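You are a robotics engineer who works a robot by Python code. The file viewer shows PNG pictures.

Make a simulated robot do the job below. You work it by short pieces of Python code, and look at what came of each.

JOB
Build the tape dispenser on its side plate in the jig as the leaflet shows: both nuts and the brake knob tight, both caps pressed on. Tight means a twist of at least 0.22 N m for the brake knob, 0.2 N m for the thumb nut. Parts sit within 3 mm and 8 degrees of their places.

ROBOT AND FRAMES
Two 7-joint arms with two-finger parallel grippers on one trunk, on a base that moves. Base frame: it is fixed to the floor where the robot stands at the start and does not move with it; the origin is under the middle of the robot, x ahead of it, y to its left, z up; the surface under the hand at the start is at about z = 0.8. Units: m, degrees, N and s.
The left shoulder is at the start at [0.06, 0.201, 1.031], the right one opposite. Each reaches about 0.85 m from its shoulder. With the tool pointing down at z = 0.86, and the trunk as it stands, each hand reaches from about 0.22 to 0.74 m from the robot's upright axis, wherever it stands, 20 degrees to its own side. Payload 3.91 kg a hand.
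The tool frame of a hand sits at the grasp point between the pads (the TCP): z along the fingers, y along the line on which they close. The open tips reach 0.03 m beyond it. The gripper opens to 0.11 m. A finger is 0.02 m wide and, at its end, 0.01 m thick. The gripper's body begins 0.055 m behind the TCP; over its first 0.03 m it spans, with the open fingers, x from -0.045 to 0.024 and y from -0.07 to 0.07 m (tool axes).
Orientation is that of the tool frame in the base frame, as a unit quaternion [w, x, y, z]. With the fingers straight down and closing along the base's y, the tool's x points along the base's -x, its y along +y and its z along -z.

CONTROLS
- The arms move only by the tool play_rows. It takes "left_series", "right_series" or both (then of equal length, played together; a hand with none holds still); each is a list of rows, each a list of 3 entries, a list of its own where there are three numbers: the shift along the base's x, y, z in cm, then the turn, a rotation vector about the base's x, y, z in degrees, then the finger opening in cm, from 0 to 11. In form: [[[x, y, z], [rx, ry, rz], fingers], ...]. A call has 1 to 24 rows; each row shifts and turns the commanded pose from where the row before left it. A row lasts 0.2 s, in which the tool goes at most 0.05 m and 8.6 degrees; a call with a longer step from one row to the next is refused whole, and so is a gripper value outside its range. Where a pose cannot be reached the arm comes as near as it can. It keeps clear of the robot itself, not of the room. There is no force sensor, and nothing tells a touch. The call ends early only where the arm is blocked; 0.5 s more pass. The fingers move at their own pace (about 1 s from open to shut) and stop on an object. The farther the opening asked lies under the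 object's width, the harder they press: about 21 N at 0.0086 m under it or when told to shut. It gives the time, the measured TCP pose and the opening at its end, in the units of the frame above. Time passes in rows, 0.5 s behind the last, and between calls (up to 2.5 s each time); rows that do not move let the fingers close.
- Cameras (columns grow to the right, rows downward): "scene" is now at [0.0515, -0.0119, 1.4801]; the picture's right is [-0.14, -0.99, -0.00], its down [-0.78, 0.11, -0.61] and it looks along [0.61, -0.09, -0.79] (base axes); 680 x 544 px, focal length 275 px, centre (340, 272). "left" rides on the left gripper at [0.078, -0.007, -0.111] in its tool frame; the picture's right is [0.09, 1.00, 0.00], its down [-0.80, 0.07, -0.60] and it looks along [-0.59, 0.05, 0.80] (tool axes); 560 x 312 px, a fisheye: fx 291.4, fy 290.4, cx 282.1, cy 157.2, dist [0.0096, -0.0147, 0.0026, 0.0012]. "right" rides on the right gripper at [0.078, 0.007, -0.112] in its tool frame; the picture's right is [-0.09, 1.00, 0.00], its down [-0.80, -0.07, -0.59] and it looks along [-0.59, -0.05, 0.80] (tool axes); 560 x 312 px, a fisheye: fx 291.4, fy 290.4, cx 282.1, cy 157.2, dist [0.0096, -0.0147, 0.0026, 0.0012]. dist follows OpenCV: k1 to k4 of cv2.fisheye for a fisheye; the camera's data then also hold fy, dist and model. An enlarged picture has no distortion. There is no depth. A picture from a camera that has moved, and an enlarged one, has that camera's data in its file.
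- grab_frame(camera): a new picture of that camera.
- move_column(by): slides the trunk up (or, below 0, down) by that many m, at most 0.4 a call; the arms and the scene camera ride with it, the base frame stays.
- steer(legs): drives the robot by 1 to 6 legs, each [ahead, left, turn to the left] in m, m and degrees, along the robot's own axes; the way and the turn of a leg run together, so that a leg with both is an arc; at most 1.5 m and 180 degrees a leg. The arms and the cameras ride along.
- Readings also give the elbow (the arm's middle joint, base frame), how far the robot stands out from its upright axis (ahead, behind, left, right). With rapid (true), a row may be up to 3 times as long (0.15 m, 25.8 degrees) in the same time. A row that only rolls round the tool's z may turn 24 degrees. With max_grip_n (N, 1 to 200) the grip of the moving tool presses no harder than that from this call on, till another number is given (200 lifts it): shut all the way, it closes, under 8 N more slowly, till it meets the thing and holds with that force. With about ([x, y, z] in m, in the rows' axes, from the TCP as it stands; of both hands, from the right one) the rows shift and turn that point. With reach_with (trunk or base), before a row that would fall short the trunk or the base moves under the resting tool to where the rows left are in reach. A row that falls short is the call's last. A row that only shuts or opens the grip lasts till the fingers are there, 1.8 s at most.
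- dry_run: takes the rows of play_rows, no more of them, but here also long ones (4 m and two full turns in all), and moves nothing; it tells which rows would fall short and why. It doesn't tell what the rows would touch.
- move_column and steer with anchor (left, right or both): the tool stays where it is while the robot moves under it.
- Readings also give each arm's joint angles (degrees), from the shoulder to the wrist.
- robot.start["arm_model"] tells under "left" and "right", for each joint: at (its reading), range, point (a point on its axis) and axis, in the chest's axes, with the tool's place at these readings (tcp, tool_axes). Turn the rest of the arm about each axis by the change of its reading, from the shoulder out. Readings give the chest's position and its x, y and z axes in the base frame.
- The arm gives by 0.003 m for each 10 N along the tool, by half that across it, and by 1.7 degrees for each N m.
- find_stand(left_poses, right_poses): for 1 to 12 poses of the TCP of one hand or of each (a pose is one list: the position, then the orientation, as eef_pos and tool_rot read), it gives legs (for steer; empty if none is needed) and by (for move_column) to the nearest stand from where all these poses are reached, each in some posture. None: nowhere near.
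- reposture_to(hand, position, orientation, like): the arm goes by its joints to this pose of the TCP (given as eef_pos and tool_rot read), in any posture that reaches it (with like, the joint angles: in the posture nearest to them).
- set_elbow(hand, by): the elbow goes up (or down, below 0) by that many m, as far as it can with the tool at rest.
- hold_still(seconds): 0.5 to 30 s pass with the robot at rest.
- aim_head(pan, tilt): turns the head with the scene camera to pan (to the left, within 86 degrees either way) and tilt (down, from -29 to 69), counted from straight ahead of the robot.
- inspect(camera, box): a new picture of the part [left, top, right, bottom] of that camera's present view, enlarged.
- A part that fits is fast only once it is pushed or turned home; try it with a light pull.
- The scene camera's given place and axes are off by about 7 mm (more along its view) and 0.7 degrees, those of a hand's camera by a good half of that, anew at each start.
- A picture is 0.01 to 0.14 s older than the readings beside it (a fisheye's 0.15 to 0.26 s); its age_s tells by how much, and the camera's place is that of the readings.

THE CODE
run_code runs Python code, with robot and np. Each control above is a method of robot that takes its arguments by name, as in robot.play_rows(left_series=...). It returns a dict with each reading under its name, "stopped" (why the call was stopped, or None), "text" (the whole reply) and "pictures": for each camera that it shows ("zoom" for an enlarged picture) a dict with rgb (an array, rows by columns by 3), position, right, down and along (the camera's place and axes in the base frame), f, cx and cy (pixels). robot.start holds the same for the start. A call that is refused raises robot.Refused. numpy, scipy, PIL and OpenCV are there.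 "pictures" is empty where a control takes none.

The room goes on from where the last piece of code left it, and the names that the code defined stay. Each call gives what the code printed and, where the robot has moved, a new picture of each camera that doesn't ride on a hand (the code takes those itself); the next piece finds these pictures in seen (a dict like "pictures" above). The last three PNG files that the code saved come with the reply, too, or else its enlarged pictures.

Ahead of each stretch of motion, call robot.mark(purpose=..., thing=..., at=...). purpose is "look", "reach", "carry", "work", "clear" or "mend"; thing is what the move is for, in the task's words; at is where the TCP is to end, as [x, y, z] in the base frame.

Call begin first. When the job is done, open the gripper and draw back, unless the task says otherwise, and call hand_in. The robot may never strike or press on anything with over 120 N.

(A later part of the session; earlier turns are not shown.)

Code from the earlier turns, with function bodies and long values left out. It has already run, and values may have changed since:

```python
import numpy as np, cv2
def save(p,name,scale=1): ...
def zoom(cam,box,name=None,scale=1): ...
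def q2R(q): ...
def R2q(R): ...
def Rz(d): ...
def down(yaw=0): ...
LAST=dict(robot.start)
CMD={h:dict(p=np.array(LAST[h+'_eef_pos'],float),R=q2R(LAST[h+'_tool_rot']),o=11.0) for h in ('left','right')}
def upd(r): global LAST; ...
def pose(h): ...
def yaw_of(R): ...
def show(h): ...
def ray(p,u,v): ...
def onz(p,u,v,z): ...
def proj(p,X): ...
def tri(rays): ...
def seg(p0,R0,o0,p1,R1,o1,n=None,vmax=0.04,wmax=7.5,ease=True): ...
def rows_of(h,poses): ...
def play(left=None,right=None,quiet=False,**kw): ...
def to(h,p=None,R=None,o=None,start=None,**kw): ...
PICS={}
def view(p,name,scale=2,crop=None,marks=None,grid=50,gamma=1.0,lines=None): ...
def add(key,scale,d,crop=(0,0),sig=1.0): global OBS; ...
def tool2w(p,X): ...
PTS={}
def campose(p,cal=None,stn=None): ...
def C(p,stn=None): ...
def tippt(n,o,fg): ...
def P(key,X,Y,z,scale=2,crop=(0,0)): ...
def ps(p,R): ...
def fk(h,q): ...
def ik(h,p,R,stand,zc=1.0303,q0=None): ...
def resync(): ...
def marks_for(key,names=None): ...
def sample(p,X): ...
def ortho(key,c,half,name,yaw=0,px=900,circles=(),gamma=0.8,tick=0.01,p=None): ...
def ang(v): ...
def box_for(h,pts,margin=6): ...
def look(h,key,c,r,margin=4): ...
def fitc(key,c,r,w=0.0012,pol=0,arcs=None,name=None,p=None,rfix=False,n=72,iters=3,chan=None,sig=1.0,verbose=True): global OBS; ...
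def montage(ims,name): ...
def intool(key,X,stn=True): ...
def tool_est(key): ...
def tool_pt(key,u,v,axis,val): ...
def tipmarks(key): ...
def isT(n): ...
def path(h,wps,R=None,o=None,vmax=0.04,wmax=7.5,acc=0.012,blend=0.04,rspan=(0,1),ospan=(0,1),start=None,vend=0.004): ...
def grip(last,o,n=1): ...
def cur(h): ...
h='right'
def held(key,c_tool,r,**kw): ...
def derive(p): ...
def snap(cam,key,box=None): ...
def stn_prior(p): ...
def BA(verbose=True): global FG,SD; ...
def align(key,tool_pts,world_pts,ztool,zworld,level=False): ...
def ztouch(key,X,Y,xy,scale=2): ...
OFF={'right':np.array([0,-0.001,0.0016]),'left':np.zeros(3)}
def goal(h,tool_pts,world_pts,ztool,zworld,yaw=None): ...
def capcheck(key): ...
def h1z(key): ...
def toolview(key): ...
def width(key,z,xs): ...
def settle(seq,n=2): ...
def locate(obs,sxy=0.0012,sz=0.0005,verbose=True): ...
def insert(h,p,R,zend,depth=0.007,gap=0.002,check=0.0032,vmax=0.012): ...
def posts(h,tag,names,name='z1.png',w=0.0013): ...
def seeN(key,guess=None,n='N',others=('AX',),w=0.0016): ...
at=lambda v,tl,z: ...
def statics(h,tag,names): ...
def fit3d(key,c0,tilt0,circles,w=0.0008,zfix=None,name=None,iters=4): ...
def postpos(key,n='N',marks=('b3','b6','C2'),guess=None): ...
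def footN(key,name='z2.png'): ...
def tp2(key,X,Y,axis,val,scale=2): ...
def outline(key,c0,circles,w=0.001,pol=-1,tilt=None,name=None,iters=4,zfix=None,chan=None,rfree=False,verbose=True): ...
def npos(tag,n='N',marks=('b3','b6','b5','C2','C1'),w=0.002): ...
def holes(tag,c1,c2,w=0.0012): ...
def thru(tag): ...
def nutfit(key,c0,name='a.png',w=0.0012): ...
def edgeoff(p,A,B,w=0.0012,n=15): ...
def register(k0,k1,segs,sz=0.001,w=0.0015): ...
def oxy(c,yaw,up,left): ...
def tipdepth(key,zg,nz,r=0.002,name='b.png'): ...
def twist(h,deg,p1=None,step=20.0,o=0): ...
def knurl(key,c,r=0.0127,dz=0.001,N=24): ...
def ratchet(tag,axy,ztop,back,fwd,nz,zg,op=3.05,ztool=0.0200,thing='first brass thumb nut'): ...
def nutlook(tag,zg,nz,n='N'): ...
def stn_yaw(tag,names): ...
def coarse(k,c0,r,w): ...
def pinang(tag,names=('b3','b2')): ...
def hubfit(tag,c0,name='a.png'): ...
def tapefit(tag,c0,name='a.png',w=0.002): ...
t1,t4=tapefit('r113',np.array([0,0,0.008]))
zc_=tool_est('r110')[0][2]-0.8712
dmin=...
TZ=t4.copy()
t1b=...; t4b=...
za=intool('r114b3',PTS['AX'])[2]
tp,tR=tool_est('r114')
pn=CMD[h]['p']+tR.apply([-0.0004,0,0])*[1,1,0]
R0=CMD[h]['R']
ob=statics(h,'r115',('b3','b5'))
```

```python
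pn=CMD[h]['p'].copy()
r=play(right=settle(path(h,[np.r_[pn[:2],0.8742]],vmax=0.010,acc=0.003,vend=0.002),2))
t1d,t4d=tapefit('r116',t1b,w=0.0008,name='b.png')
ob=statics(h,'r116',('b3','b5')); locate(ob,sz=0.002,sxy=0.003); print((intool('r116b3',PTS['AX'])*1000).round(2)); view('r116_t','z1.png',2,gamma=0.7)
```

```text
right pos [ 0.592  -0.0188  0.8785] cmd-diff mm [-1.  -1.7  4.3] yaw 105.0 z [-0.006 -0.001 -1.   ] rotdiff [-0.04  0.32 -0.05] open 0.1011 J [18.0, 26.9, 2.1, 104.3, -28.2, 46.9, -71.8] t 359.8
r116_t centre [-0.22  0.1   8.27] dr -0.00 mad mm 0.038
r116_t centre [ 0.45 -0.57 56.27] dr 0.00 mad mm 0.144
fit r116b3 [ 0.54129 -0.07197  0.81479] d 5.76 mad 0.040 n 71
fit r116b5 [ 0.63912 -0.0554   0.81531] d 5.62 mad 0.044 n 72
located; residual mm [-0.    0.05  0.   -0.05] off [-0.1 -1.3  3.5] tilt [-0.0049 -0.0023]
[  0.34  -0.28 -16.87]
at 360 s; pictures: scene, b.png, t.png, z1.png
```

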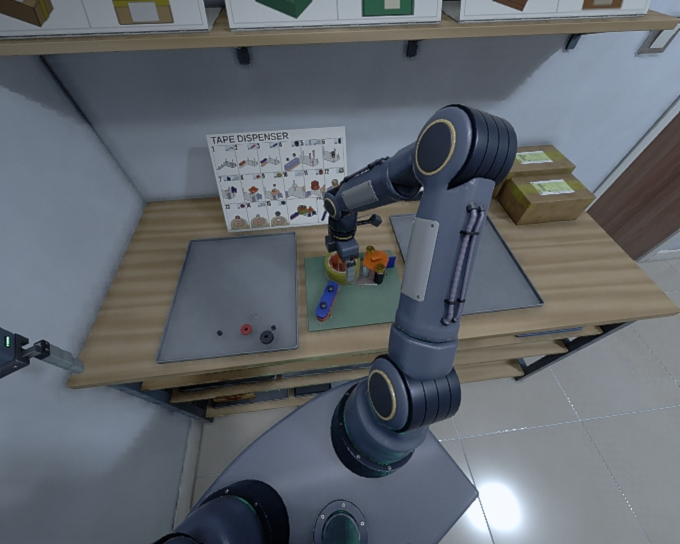

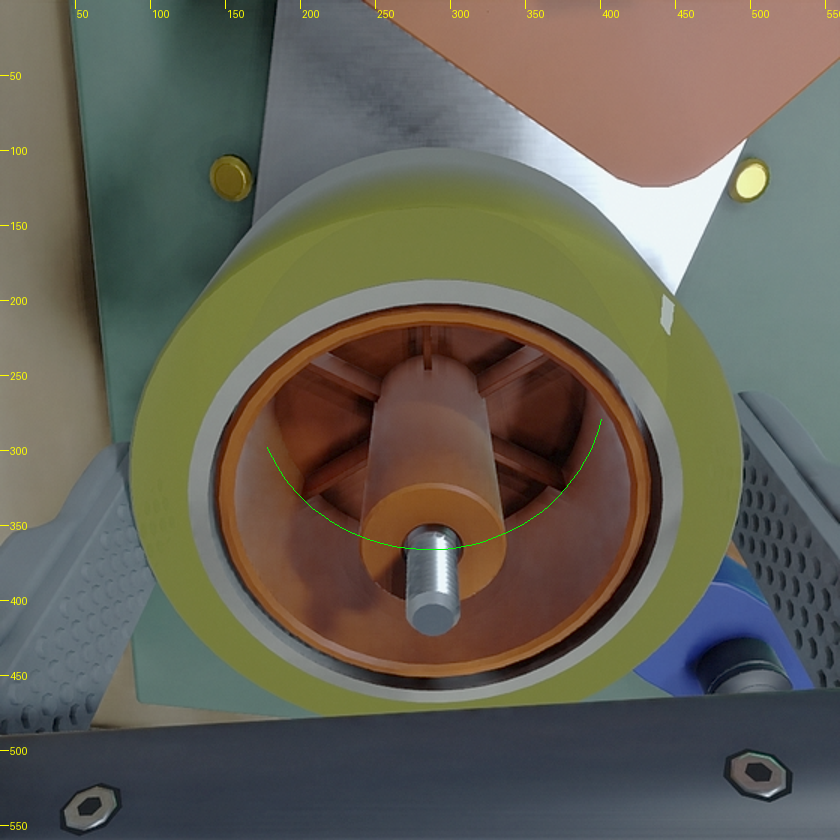

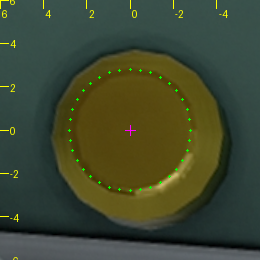

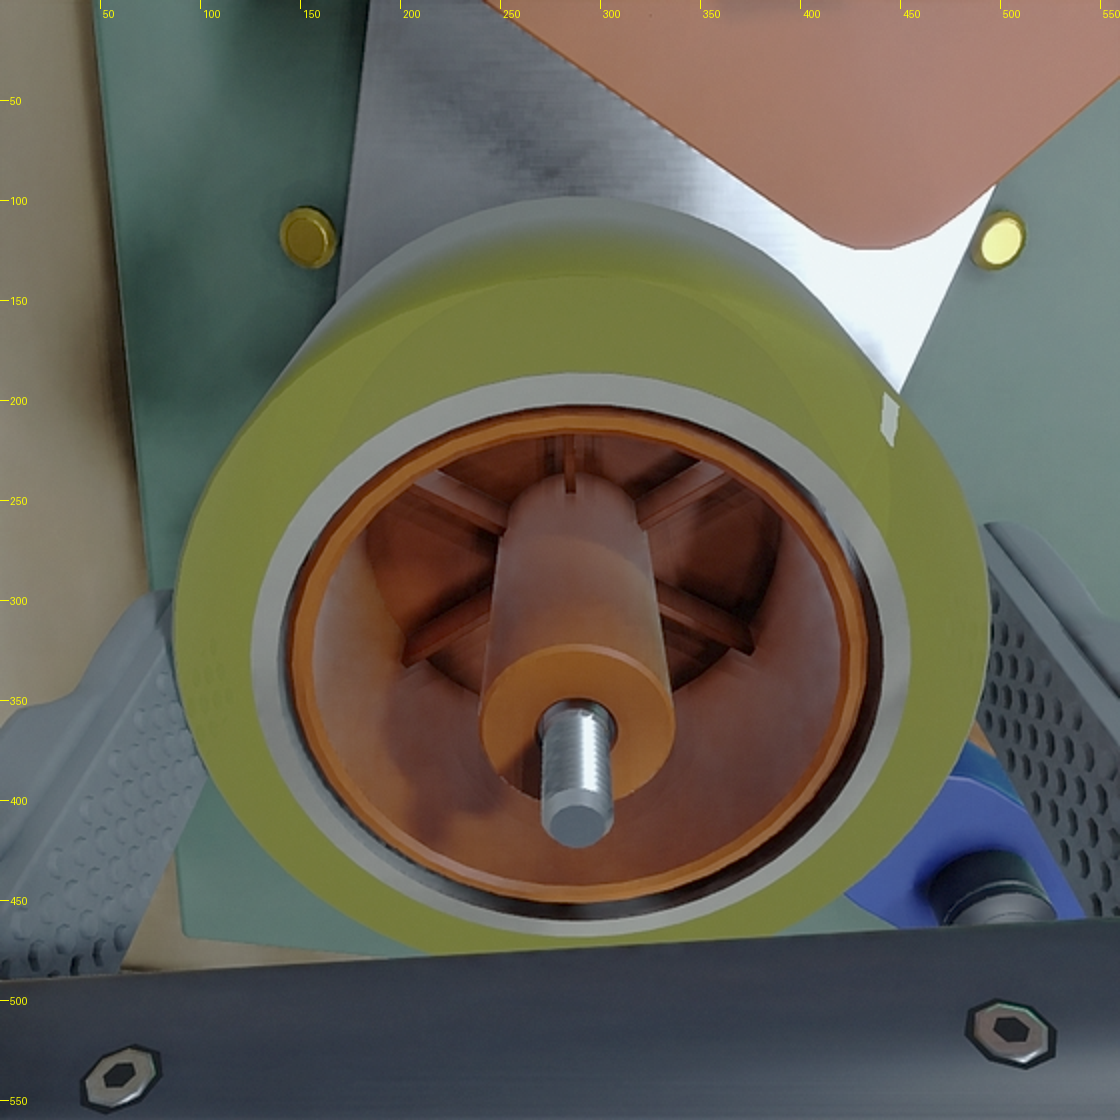

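```python
p0=CMD[h]['p'].copy()
robot.mark(purpose='clear',thing='tape roll',at=[float(p0[0]),float(p0[1]),0.945])
r=play(right=[(p0+[0,0,0.0015],R0,11)],quiet=True)
r=play(right=grip(cur(h),11,1),quiet=True) if LAST['right_opening']<0.107 else r
print(LAST['right_opening']); tp,tR=tool_est('r116'); look(h,'r117_t',tp+tR.apply([0,0,0.014]),0.064); view('r117_t','c.png',1.3,gamma=0.7)
pr=np.array([0.4333,0.2522,0.858])
robot.mark(purpose='reach',thing='red washer',at=[0.4333,0.2522,0.841])
seq=path(h,[[p0[0],p0[1],0.962],[pr[0],pr[1],0.93],pr],o=4.2,ospan=(0.25,0.75),blend=0.03,vend=0.003)
r=play(right=settle(seq))
snap(h,'r118'); look(h,'r118_w',PTS['RED']-[0,0,0.002],0.026); view('r118_w','a.png',1.5,gamma=0.8); view('r118','b.png',2,gamma=0.8,marks=marks_for('r118',['WH','RED','SW','KN','PEG']))
```

```text
0.1101
right pos [0.4331 0.2515 0.8593] cmd-diff mm [-0.2 -0.7  1.3] yaw 104.8 z [-0.006 -0.001 -1.   ] rotdiff [-0.04  0.32 -0.21] open 0.0424 J [-19.6, 46.1, 8.3, 102.0, -33.5, 46.7, -22.4] t 364.1
at 364 s; pictures: scene, c.png, a.png, b.png
```

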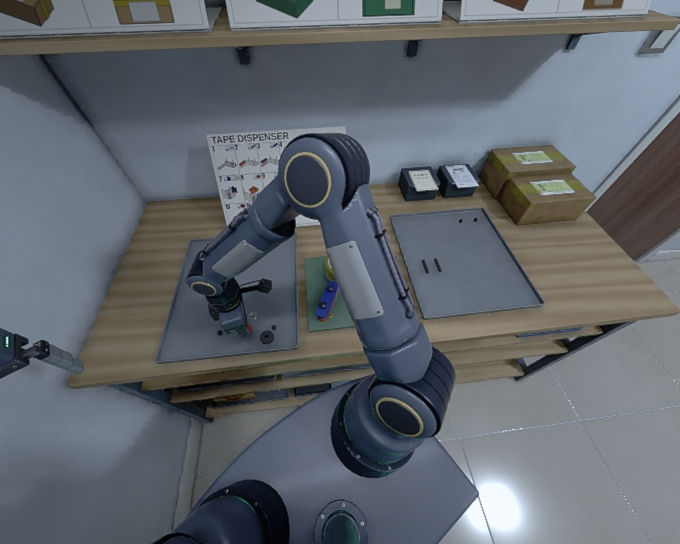

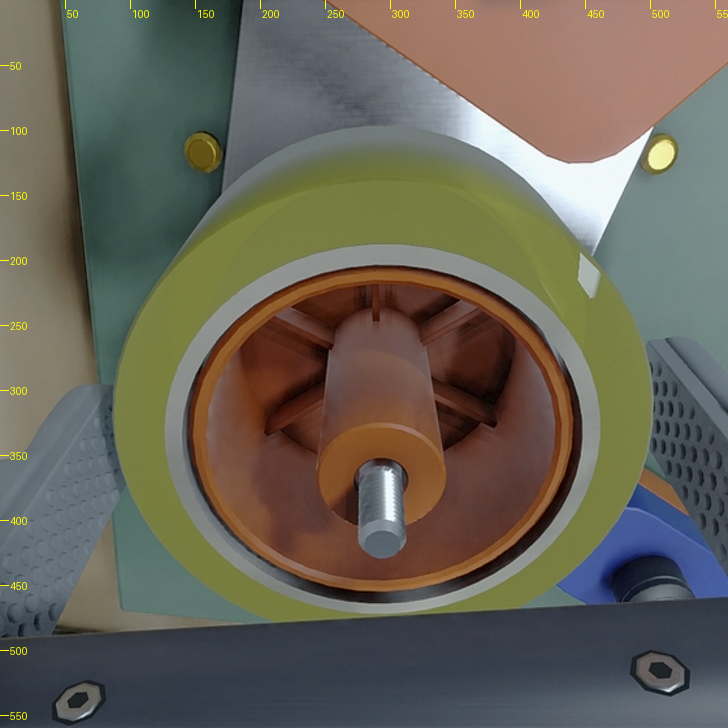

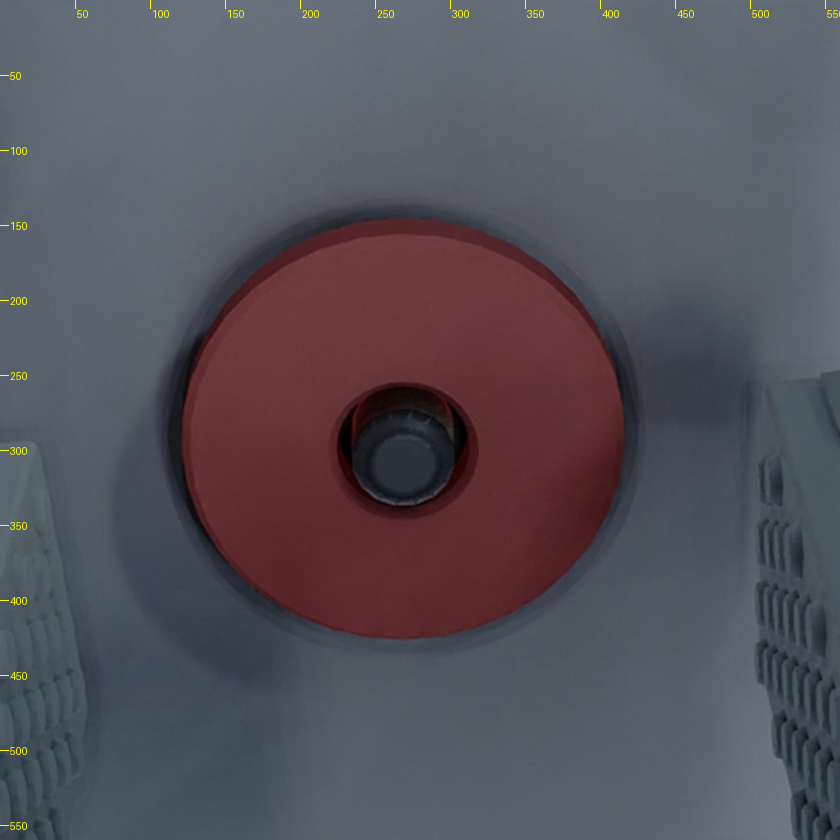

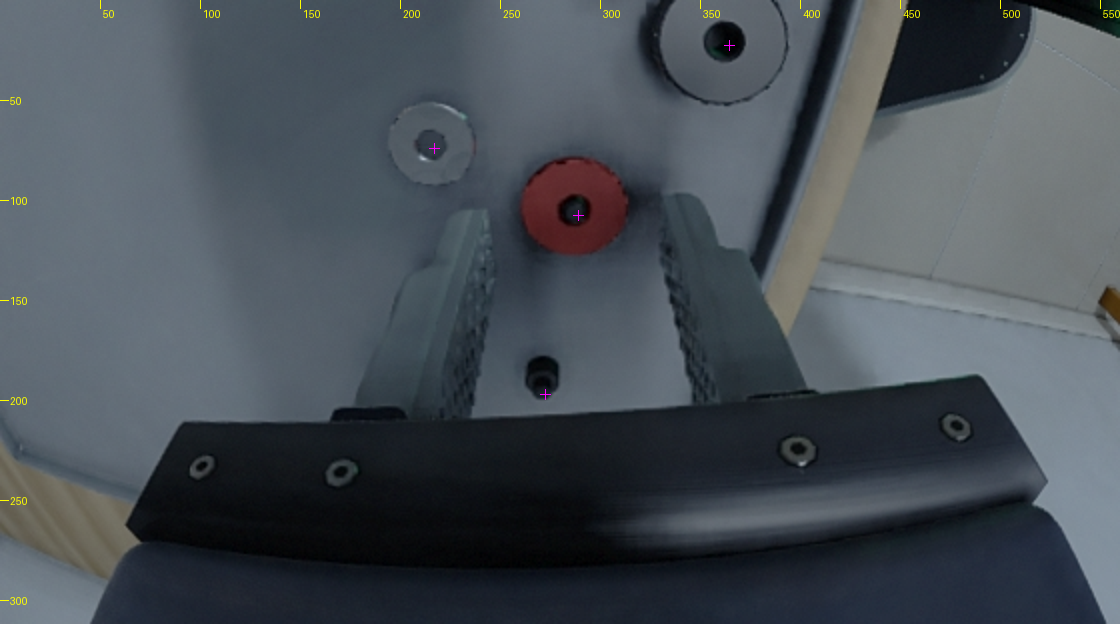

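```python
c0=tp2('r118_w',403,428,2,0.044,scale=1.5)
RB=[(0.015,0.0014,[(-80,80)]),(0.015,-0.0014,[(100,260)])]; RBH=[(0.015,0.0014,[(-60,60)]),(0.015,-0.0014,[(120,240)])]; RC=[-1,0.5,0.5]
xw=outline('r118_w',c0,RB,w=0.0015,name='a.png',pol=1,chan=RC,iters=5)
for nm,Y in (('bottom',217),('top',234)): print(nm,((tp2('r118_w',403,Y,0,xw[0]+0.015,scale=1.5)-xw)*1000).round(2))
look(h,'r118_s',PTS['SW'],0.018); view('r118_s','b.png',1.4,gamma=0.8); look(h,'r118_k',PTS['KN'],0.03); view('r118_k','c.png',1.4,gamma=0.8)
```

```text
r118_w centre [ 0.49 -0.39 45.57] dr -0.00 mad mm 0.024
bottom [15.    1.29  1.53]
top [15.    1.27 -1.42]
at 364 s; pictures: a.png, b.png, c.png
```

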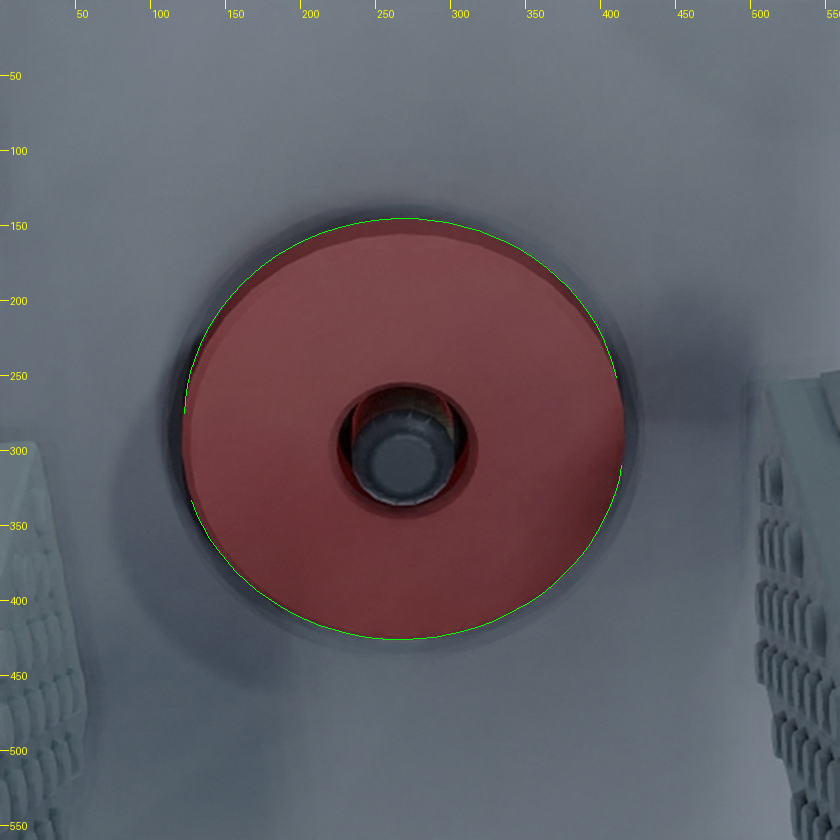

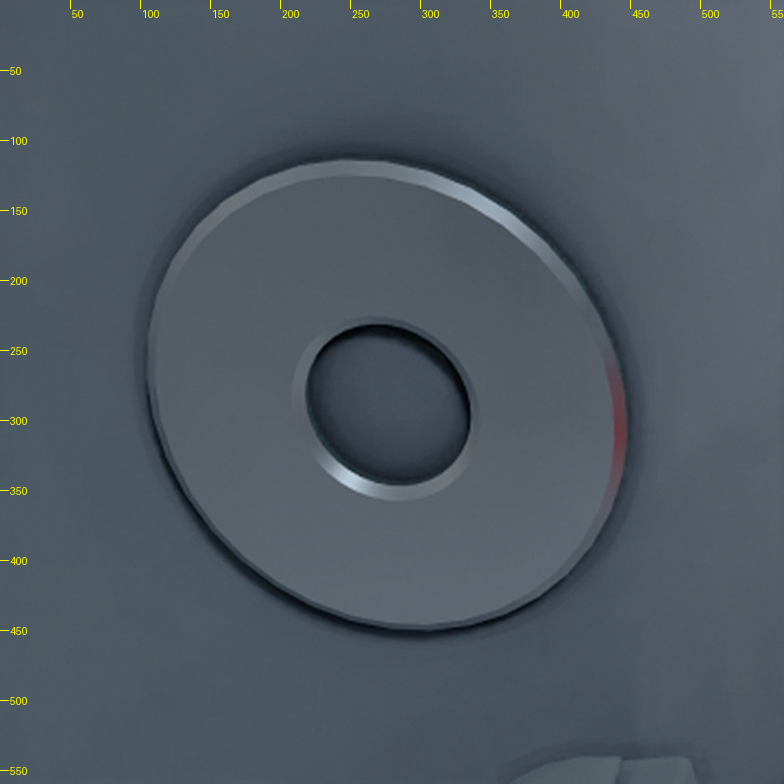

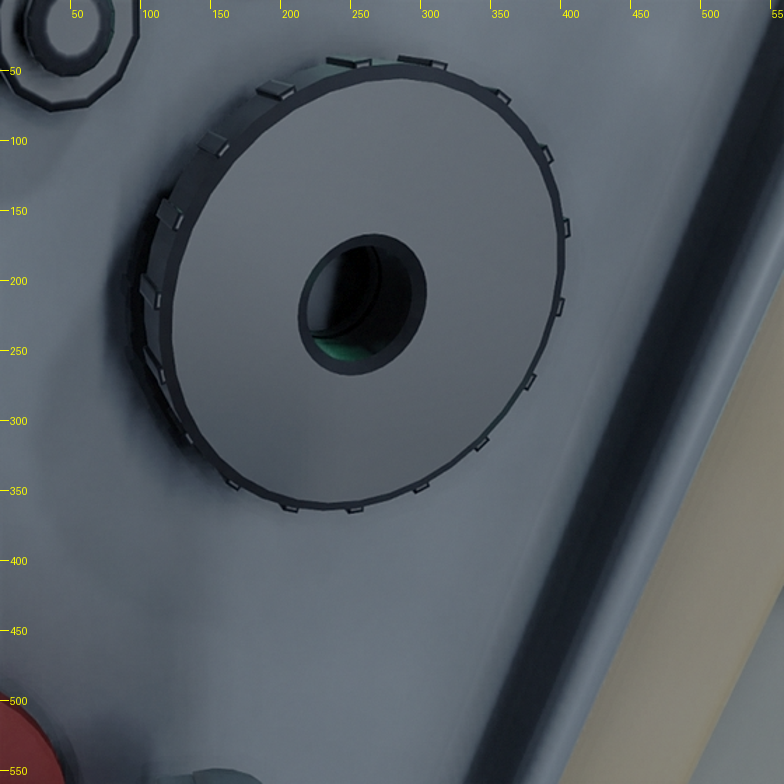

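```python
tp,tR=tool_est('r118_w'); pg=CMD[h]['p']+tR.apply(xw-np.array([0,0,0.026])); print(pg)
seq=path(h,[pg],vmax=0.008,acc=0.004,vend=0.002)
r=play(right=seq+grip(seq[-1],0,2))
look(h,'r119_w',PTS['RED']-[0,0,0.002],0.023)
RZ=outline('r119_w',[0,0,0.026],RBH,w=0.0015,name='a.png',iters=5,pol=1,chan=RC)
pc_,_=held('r119_w',RZ-[0,0,0.0035],0.0022,w=0.0012); montage([held.im],'b.png')
```

```text
[0.43371046 0.25183787 0.83842541]
right pos [0.4331 0.2514 0.8399] cmd-diff mm [-0.6 -0.4  1.5] yaw 104.9 z [-0.006 -0.001 -1.   ] rotdiff [-0.04  0.32 -0.14] open 0.0287 J [-18.5, 48.5, 8.5, 102.4, -35.9, 44.2, -20.8] t 366.3
r119_w centre [-1.200e-01 -2.000e-02  2.553e+01] dr -0.00 mad mm 0.031
held [-0.74  0.4  22.03] d 5.22
at 366 s; pictures: scene, a.png, b.png
```

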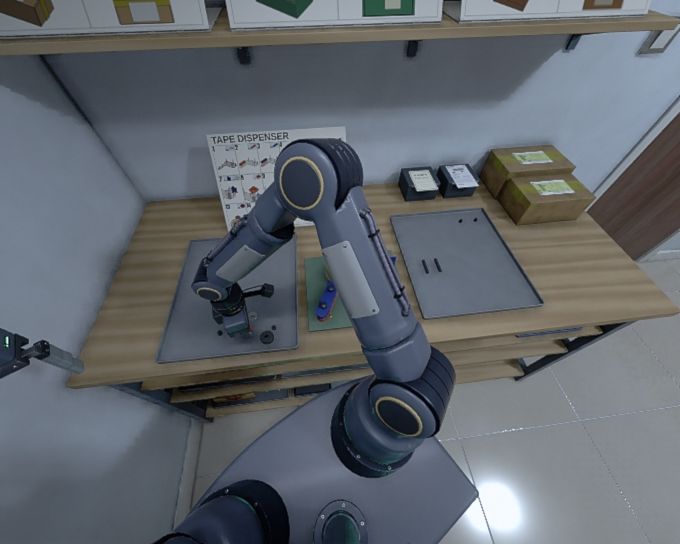

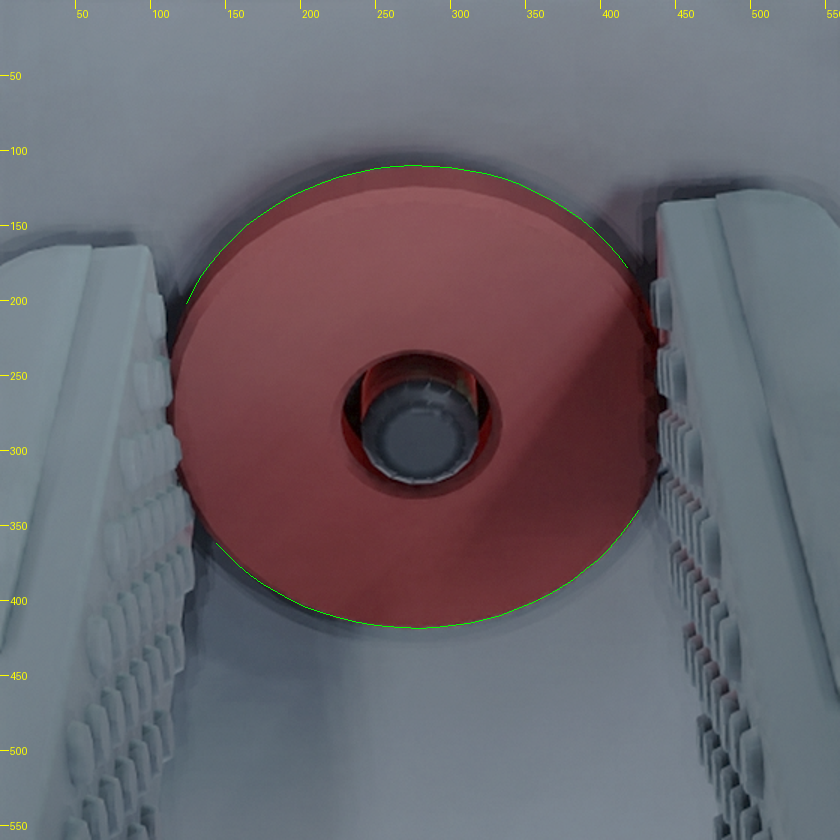

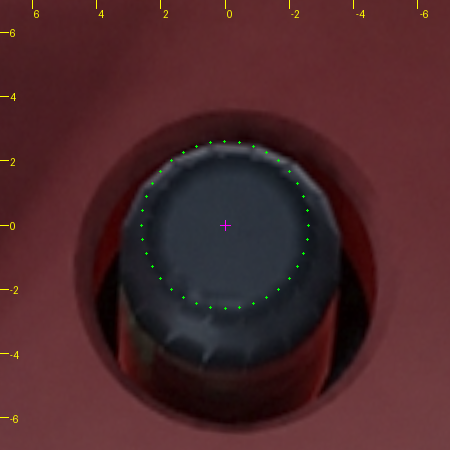

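```python
OFF[h]=np.array([0.0004,-0.0015,0.0015])
ph,Rh=goal(h,RZ,PTS['AX'],RZ[2]+0.002,PTS['AX'][2]+0.003,yaw=105); print(ph)
robot.mark(purpose='carry',thing='red washer',at=[float(ph[0]),float(ph[1]),0.903])
p0=CMD[h]['p'].copy(); p1=p0+[0,0,0.010]
seq=path(h,[p1],vmax=0.005,acc=0.003,vend=0.003)
seq+=path(h,[[p1[0],p1[1],0.945],[ph[0],ph[1],0.96],ph],start=seq[-1],blend=0.03,vend=0.002,acc=0.01)
r=play(right=settle(seq))
def axhover(tag,WZ_,circ,r=0.023,**kw):
    snap(h,tag); tp,tR=tool_est(tag); look(h,tag+'_w',tp+tR.apply(WZ_),r)
    xd=outline(tag+'_w',WZ_,circ,w=0.0004,iters=3,**kw)
    ob=statics(h,tag,('b3','b5')); locate(ob,sz=0.0007,sxy=0.003); v=intool(tag+'b3',PTS['AX']); print('axle by pins',(v*1000).round(2))
    look(h,tag+'AX',PTS['AX'],0.008); ca,_=held(tag+'AX',v,0.00297,w=0.001,arcs=[(90,270)],rfix=True); montage([held.im],'z1.png')
    view(tag+'_w','a.png',1.5,gamma=0.7); return xd,v,ca
xd,v,ca=axhover('r120',RZ,RBH,pol=0)
```

```text
[ 0.5929151  -0.01722503  0.92362899]
right pos [ 0.5924 -0.0182  0.9257] cmd-diff mm [-0.5 -1.   2.1] yaw 104.9 z [-0.006 -0.001 -1.   ] rotdiff [-0.04  0.32 -0.14] open 0.0287 J [17.8, 21.6, 4.7, 102.4, -26.1, 54.3, -73.2] t 370.4
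r120_w centre [-2.000e-01  1.000e-02  2.563e+01] dr -0.00 mad mm 0.019
fit r120b3 [ 0.53978 -0.07256  0.81479] d 5.47 mad 0.013 n 72
fit r120b5 [ 0.63849 -0.05625  0.81531] d 5.62 mad 0.050 n 72
located; residual mm [-0.07 -0.    0.07 -0.01] off [-0.4 -0.9  1.8] tilt [-0.0054  0.0007]
axle by pins [ 0.74 -0.79 30.82]
held [ 0.54 -0.56 30.82] d 5.94
at 370 s; pictures: scene, t.png, z1.png, a.png
```

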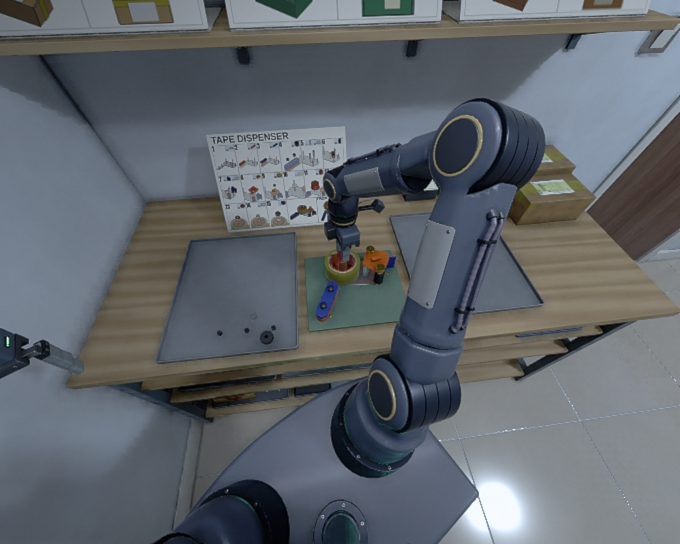

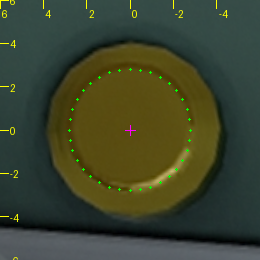

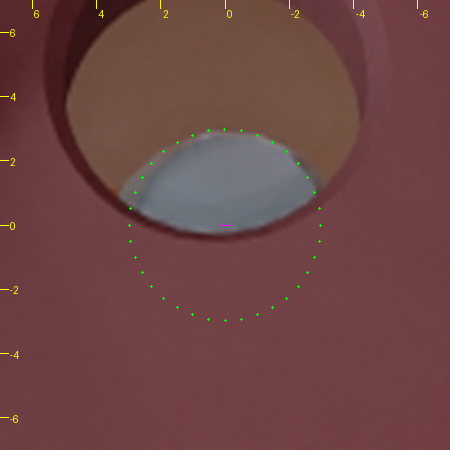

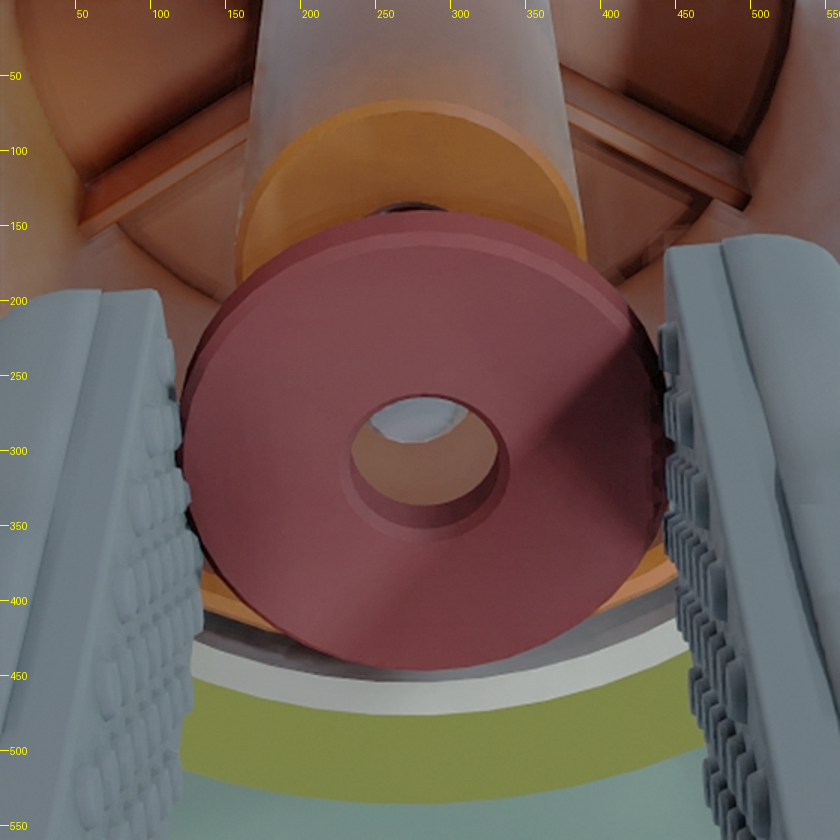

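```python
tp,tR=tool_est('r120'); pn=CMD[h]['p']+tR.apply([0.0007,-0.0006,0])*[1,1,0]; R0=CMD[h]['R']
r=play(right=settle([(pn-[0,0,d],R0,0) for d in (0.0005,0.002,0.004,0.0065,0.009)],2))
xd,v,ca=axhover('r121',RZ,RBH,pol=0)
```

```text
right pos [ 0.5937 -0.0194  0.9162] cmd-diff mm [ 0.  -1.7  1.6] yaw 104.9 z [-0.006 -0.001 -1.   ] rotdiff [-0.04  0.32 -0.14] open 0.0287 J [18.2, 22.6, 4.4, 102.7, -26.5, 53.0, -73.1] t 371.9
r121_w centre [-0.24  0.03 25.71] dr -0.00 mad mm 0.023
fit r121b3 [ 0.53938 -0.0734   0.81479] d 5.45 mad 0.017 n 72
fit r121b5 [ 0.63792 -0.05704  0.81531] d 5.62 mad 0.049 n 72
located; residual mm [-0.05  0.01  0.05 -0.02] off [ 0.  -0.9  1.3] tilt [-0.0057 -0.0003]
axle by pins [-0.12  0.24 21.34]
held [ 0.13  0.4  21.34] d 5.94
at 372 s; pictures: scene, t.png, z1.png, a.png
```

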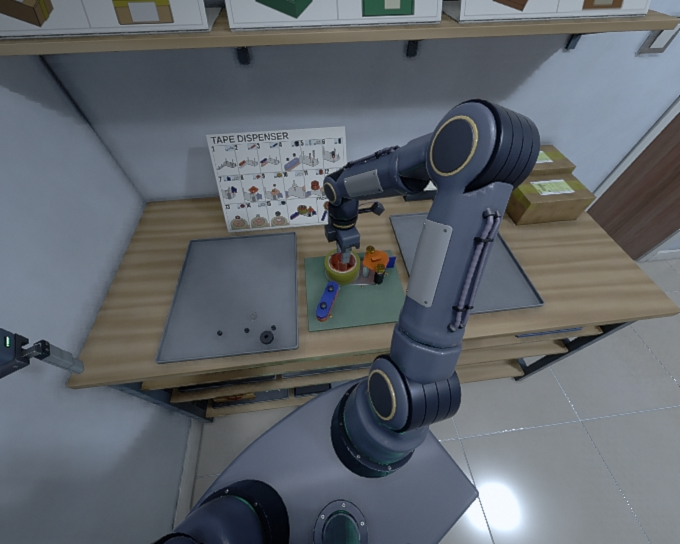

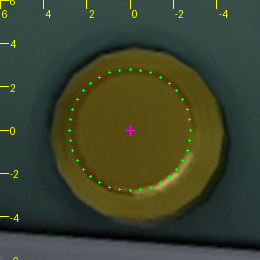

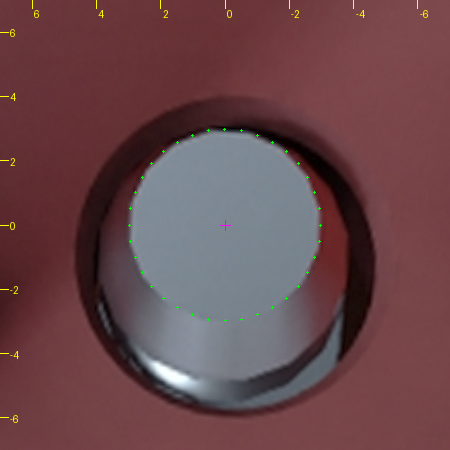

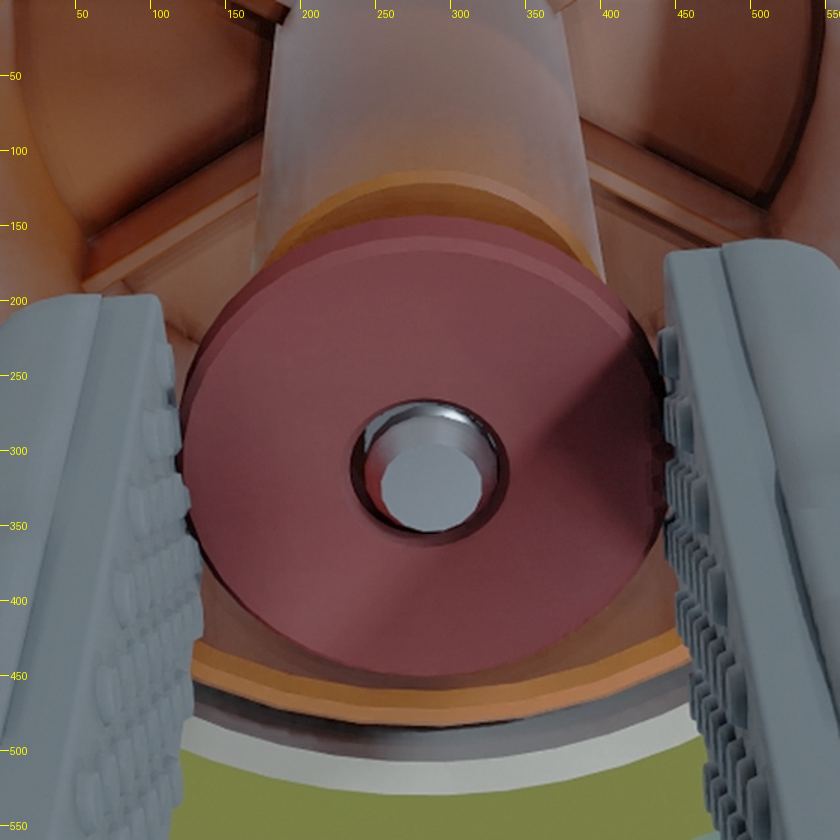

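```python
pn=CMD[h]['p']+tR.apply([0.0002,0.0003,0])*[1,1,0]
r=play(right=settle(path(h,[pn-[0,0,0.002],pn-[0,0,0.0128]],vmax=0.005,acc=0.003,vend=0.002,blend=0.001),1))
p0=CMD[h]['p'].copy()
robot.mark(purpose='clear',thing='red washer',at=[float(p0[0]),float(p0[1]),0.945])
r=play(right=grip(cur(h),3.8,1),quiet=True)
snap(h,'r122'); tp,tR=tool_est('r122'); look(h,'r122_w',tp+tR.apply([0,0,0.022]),0.024); view('r122_w','c.png',1.3,gamma=0.7)
# steel washer's place, from the picture taken over the red washer
cs,rs=fitc('r118_s',P('r118_s',388,402,0.8065,scale=1.4),0.012,w=0.001); tp8=tool_est('r118_s')[0]; print(cs,tp8-PICS['r118_s']['cp'])
ps=np.r_[cs[:2]-(tp8-PICS['r118_s']['cp'])[:2],0.846]; print(ps)
robot.mark(purpose='reach',thing='steel washer',at=[float(ps[0]),float(ps[1]),0.835])
seq=path(h,[[p0[0],p0[1],0.962],[ps[0],ps[1],0.92],ps],o=3.4,ospan=(0.25,0.75),blend=0.03,vend=0.002,acc=0.01)
r=play(right=settle(seq))
snap(h,'r123'); look(h,'r123_w',cs,0.024); view('r123_w','a.png',1.6,gamma=0.7)
```

```text
right pos [ 0.5931 -0.0192  0.9031] cmd-diff mm [-0.3 -1.2  1.3] yaw 104.9 z [-0.006 -0.001 -1.   ] rotdiff [-0.04  0.32 -0.14] open 0.0287 J [18.5, 23.9, 4.0, 103.3, -27.1, 50.9, -72.8] t 373.2
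fit r118_s [0.47661 0.24105 0.8065 ] d 25.90 mad 0.013 n 72
[0.47661259 0.24104991 0.8065    ] [-0.0001375  -0.00107878  0.00189478]
[0.47675009 0.24212869 0.846     ]
right pos [0.4765 0.2427 0.8477] cmd-diff mm [-0.3  0.6  1.7] yaw 105.1 z [-0.004  0.005 -1.   ] rotdiff [0.3  0.2  0.11] open 0.0341 J [-14.7, 47.8, 7.3, 98.1, -33.8, 46.8, -29.1] t 377.3
at 377 s; pictures: scene, c.png, a.png
```

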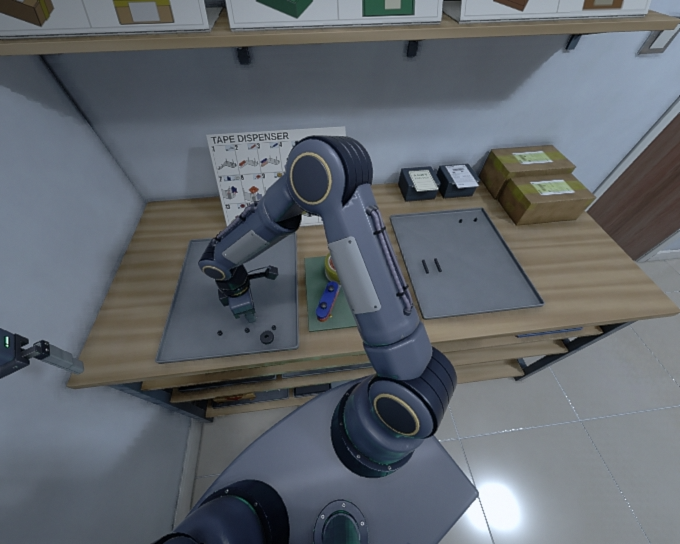

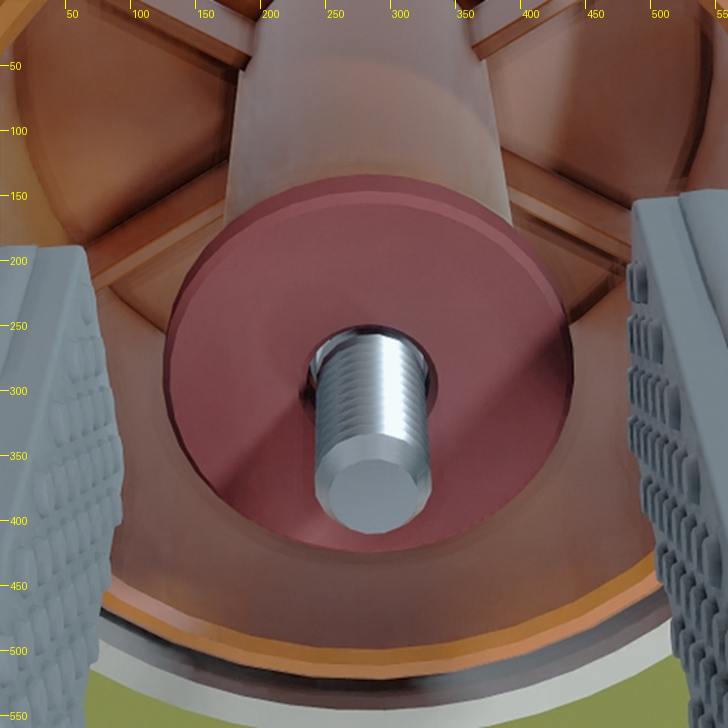

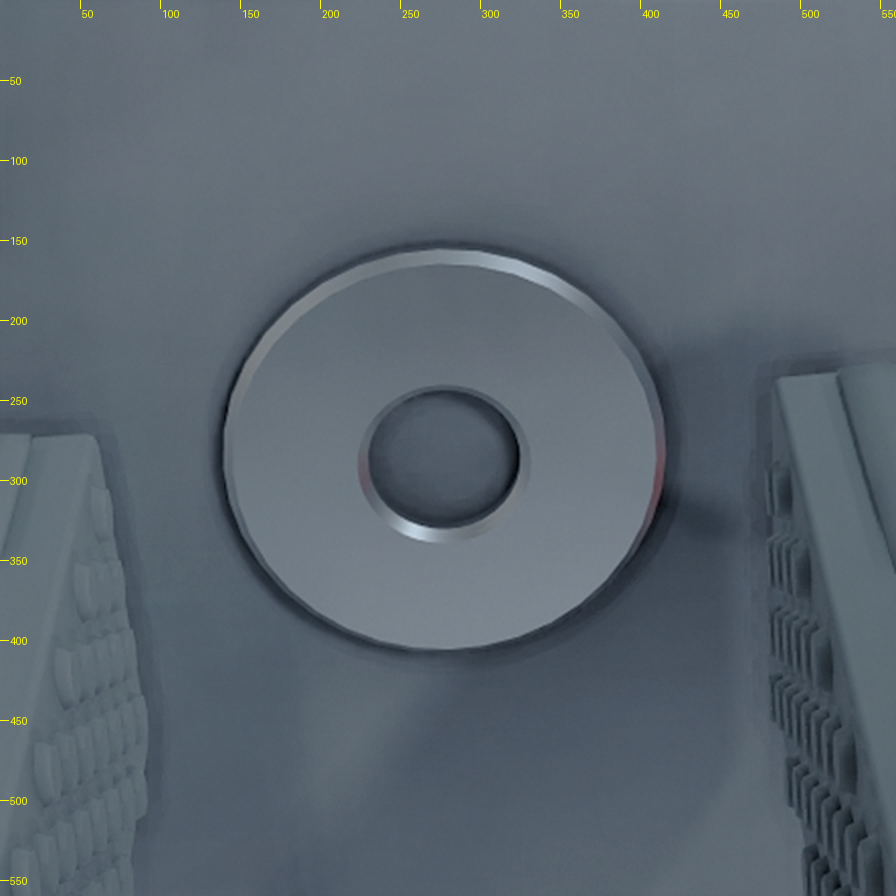

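```python
c0=tp2('r123_w',444,455,2,0.0425,scale=1.6)
SB=[(0.013,0.0002,[(-80,80)]),(0.013,-0.0002,[(100,260)])]; SBH=[(0.013,0.0002,[(-60,60)]),(0.013,-0.0002,[(120,240)])]
xs=outline('r123_w',c0,SB,w=0.001,name='a.png',iters=5)
xh=outline('r123_w',xs,[(0.00445,-0.0002,[(-70,70)],1),(0.00445,0.0002,[(110,250)],1)],w=0.0004,zfix=xs[2],rfree=True)
for k,X,Y,sc in (('r123_w',442,249,1.6),('r123_w',442,264,1.6)): print((tp2(k,X,Y,0,xs[0]+(0.013 if Y<255 else 0.0124),scale=sc)-xs)*1000)
for nm,Y in (('hole far flat edge',543),('hole far chamfer end',529),('hole far wall end',527)): print(nm,(tp2('r123_w',446,Y,0,xs[0]-(0.00505 if Y>540 else 0.00445),scale=1.6)-xs)*1000)
print(tool_est('r123_w')[0]-PICS['r123_w']['cp'], LAST['right_eef_pos'])
```

```text
r123_w centre [-0.1  -0.15 43.92] dr -0.00 mad mm 0.071
r123_w centre [-0.25 -0.12 43.92] dr 0.14 mad mm 0.013
[1.30000000e+01 9.56206673e-01 1.66735932e-04]
[12.4         0.90383855 -0.70161663]
hole far flat edge [-5.05       -0.28277699 -1.07401537]
hole far chamfer end [-4.45       -0.23042943 -0.42755882]
hole far wall end [-4.45       -0.22891485 -0.17133122]
[ 0.0002347  -0.0019525   0.00248063] [0.4765, 0.2427, 0.8477]
at 377 s; pictures: a.png
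```

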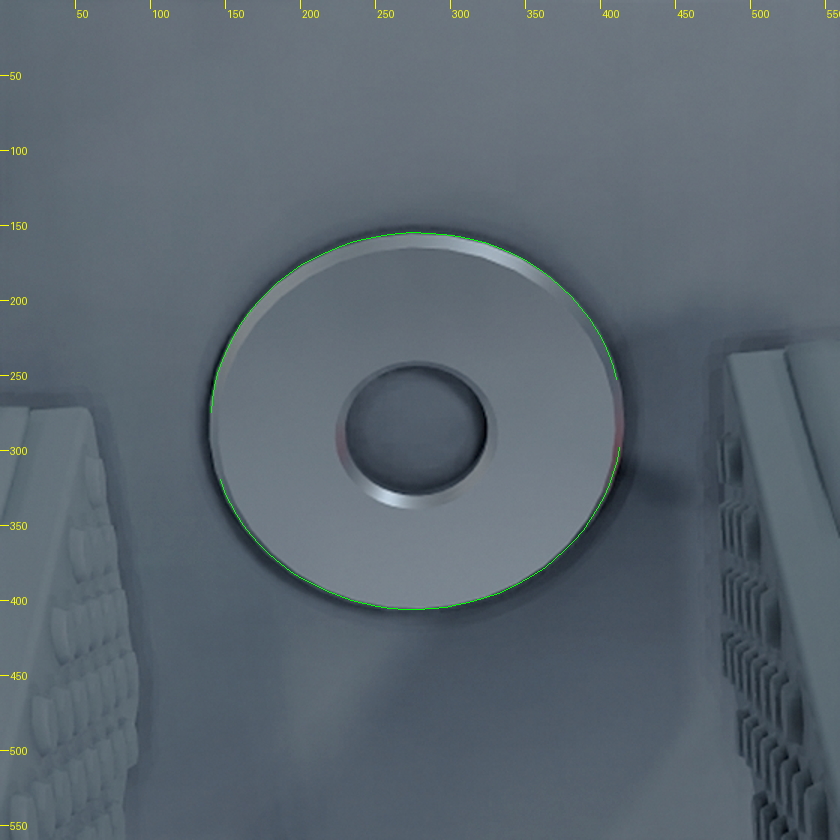

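```python
tp,tR=tool_est('r123_w'); pg=CMD[h]['p']+tR.apply([0.0002,-0.0001,0.015]); print(pg)
r=play(right=settle(path(h,[pg],vmax=0.005,acc=0.002,vend=0.001),2))
snap(h,'r124'); tp,tR=tool_est('r124'); look(h,'r124_w',tp+tR.apply([0,0,0.029]),0.024)
SB=[(0.013,0.0001,[(-75,75)]),(0.013,-0.0001,[(105,255)])]
x0=outline('r123_w',xs,SB,w=0.0003,iters=3)
x1=outline('r124_w',[0,0,0.0295],SB,w=0.0015,name='a.png',iters=5)
```

```text
[0.47685652 0.24198936 0.83099936]
right pos [0.4767 0.241  0.8341] cmd-diff mm [-0.2 -1.   3.1] yaw 105.1 z [-0.002  0.004 -1.   ] rotdiff [0.23 0.11 0.11] open 0.0341 J [-14.6, 49.4, 6.5, 98.3, -34.7, 44.7, -28.5] t 378.8
r123_w centre [ 0.06 -0.11 43.59] dr -0.00 mad mm 0.050
r124_w centre [-0.9   0.23 29.07] dr -0.00 mad mm 0.051
at 379 s; pictures: scene, a.png
```

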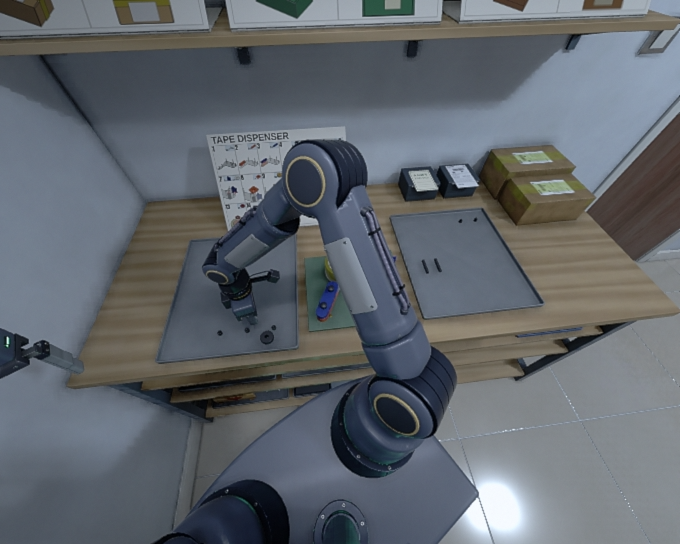

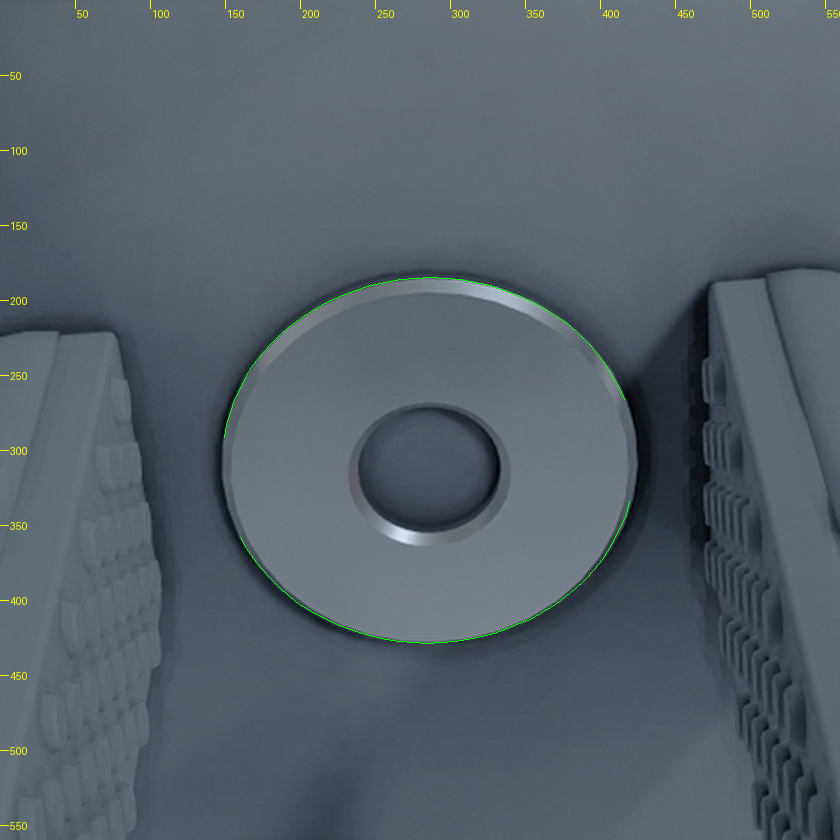

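```python
r=play(right=grip(cur(h),0,2),max_grip_n=10)
look(h,'r125_w',tp+tR.apply([0,0,0.029]),0.021)
x2=outline('r125_w',x1*[1,0,1],SBH,w=0.0008,name='b.png',iters=4)
print(LAST['right_opening'])
if 0.022<LAST['right_opening']<0.027:
    robot.mark(purpose='carry',thing='steel washer',at=[0.593,-0.017,0.909])
    p0=CMD[h]['p'].copy()
    r=play(right=settle(path(h,[p0+[0,0,0.012]],vmax=0.005,acc=0.002,vend=0.002),1))
    snap(h,'r126'); tp,tR=tool_est('r126'); look(h,'r126_w',tp+tR.apply([0,0,0.029]),0.021)
    x3=outline('r126_w',x2,SBH,w=0.0008,name='a.png',iters=4,pol=0)
```

```text
right pos [0.4768 0.2412 0.8341] cmd-diff mm [-0.1 -0.8  3.1] yaw 105.1 z [ 0.002 -0.001 -1.   ] rotdiff [-0.07 -0.09  0.11] open 0.0246 J [-14.8, 49.5, 6.4, 98.1, -34.7, 45.0, -28.3] t 380.4
r125_w centre [-0.99 -0.14 29.67] dr -0.00 mad mm 0.044
0.0246
right pos [0.4761 0.2427 0.8437] cmd-diff mm [-0.8  0.7  0.7] yaw 105.1 z [-0.001 -0.002 -1.   ] rotdiff [-0.09  0.07  0.11] open 0.0247 J [-14.9, 48.4, 6.9, 97.9, -34.1, 46.5, -28.7] t 381.5
r126_w centre [1.000e-01 2.000e-02 2.764e+01] dr -0.00 mad mm 0.046
at 382 s; pictures: scene, b.png, a.png
```

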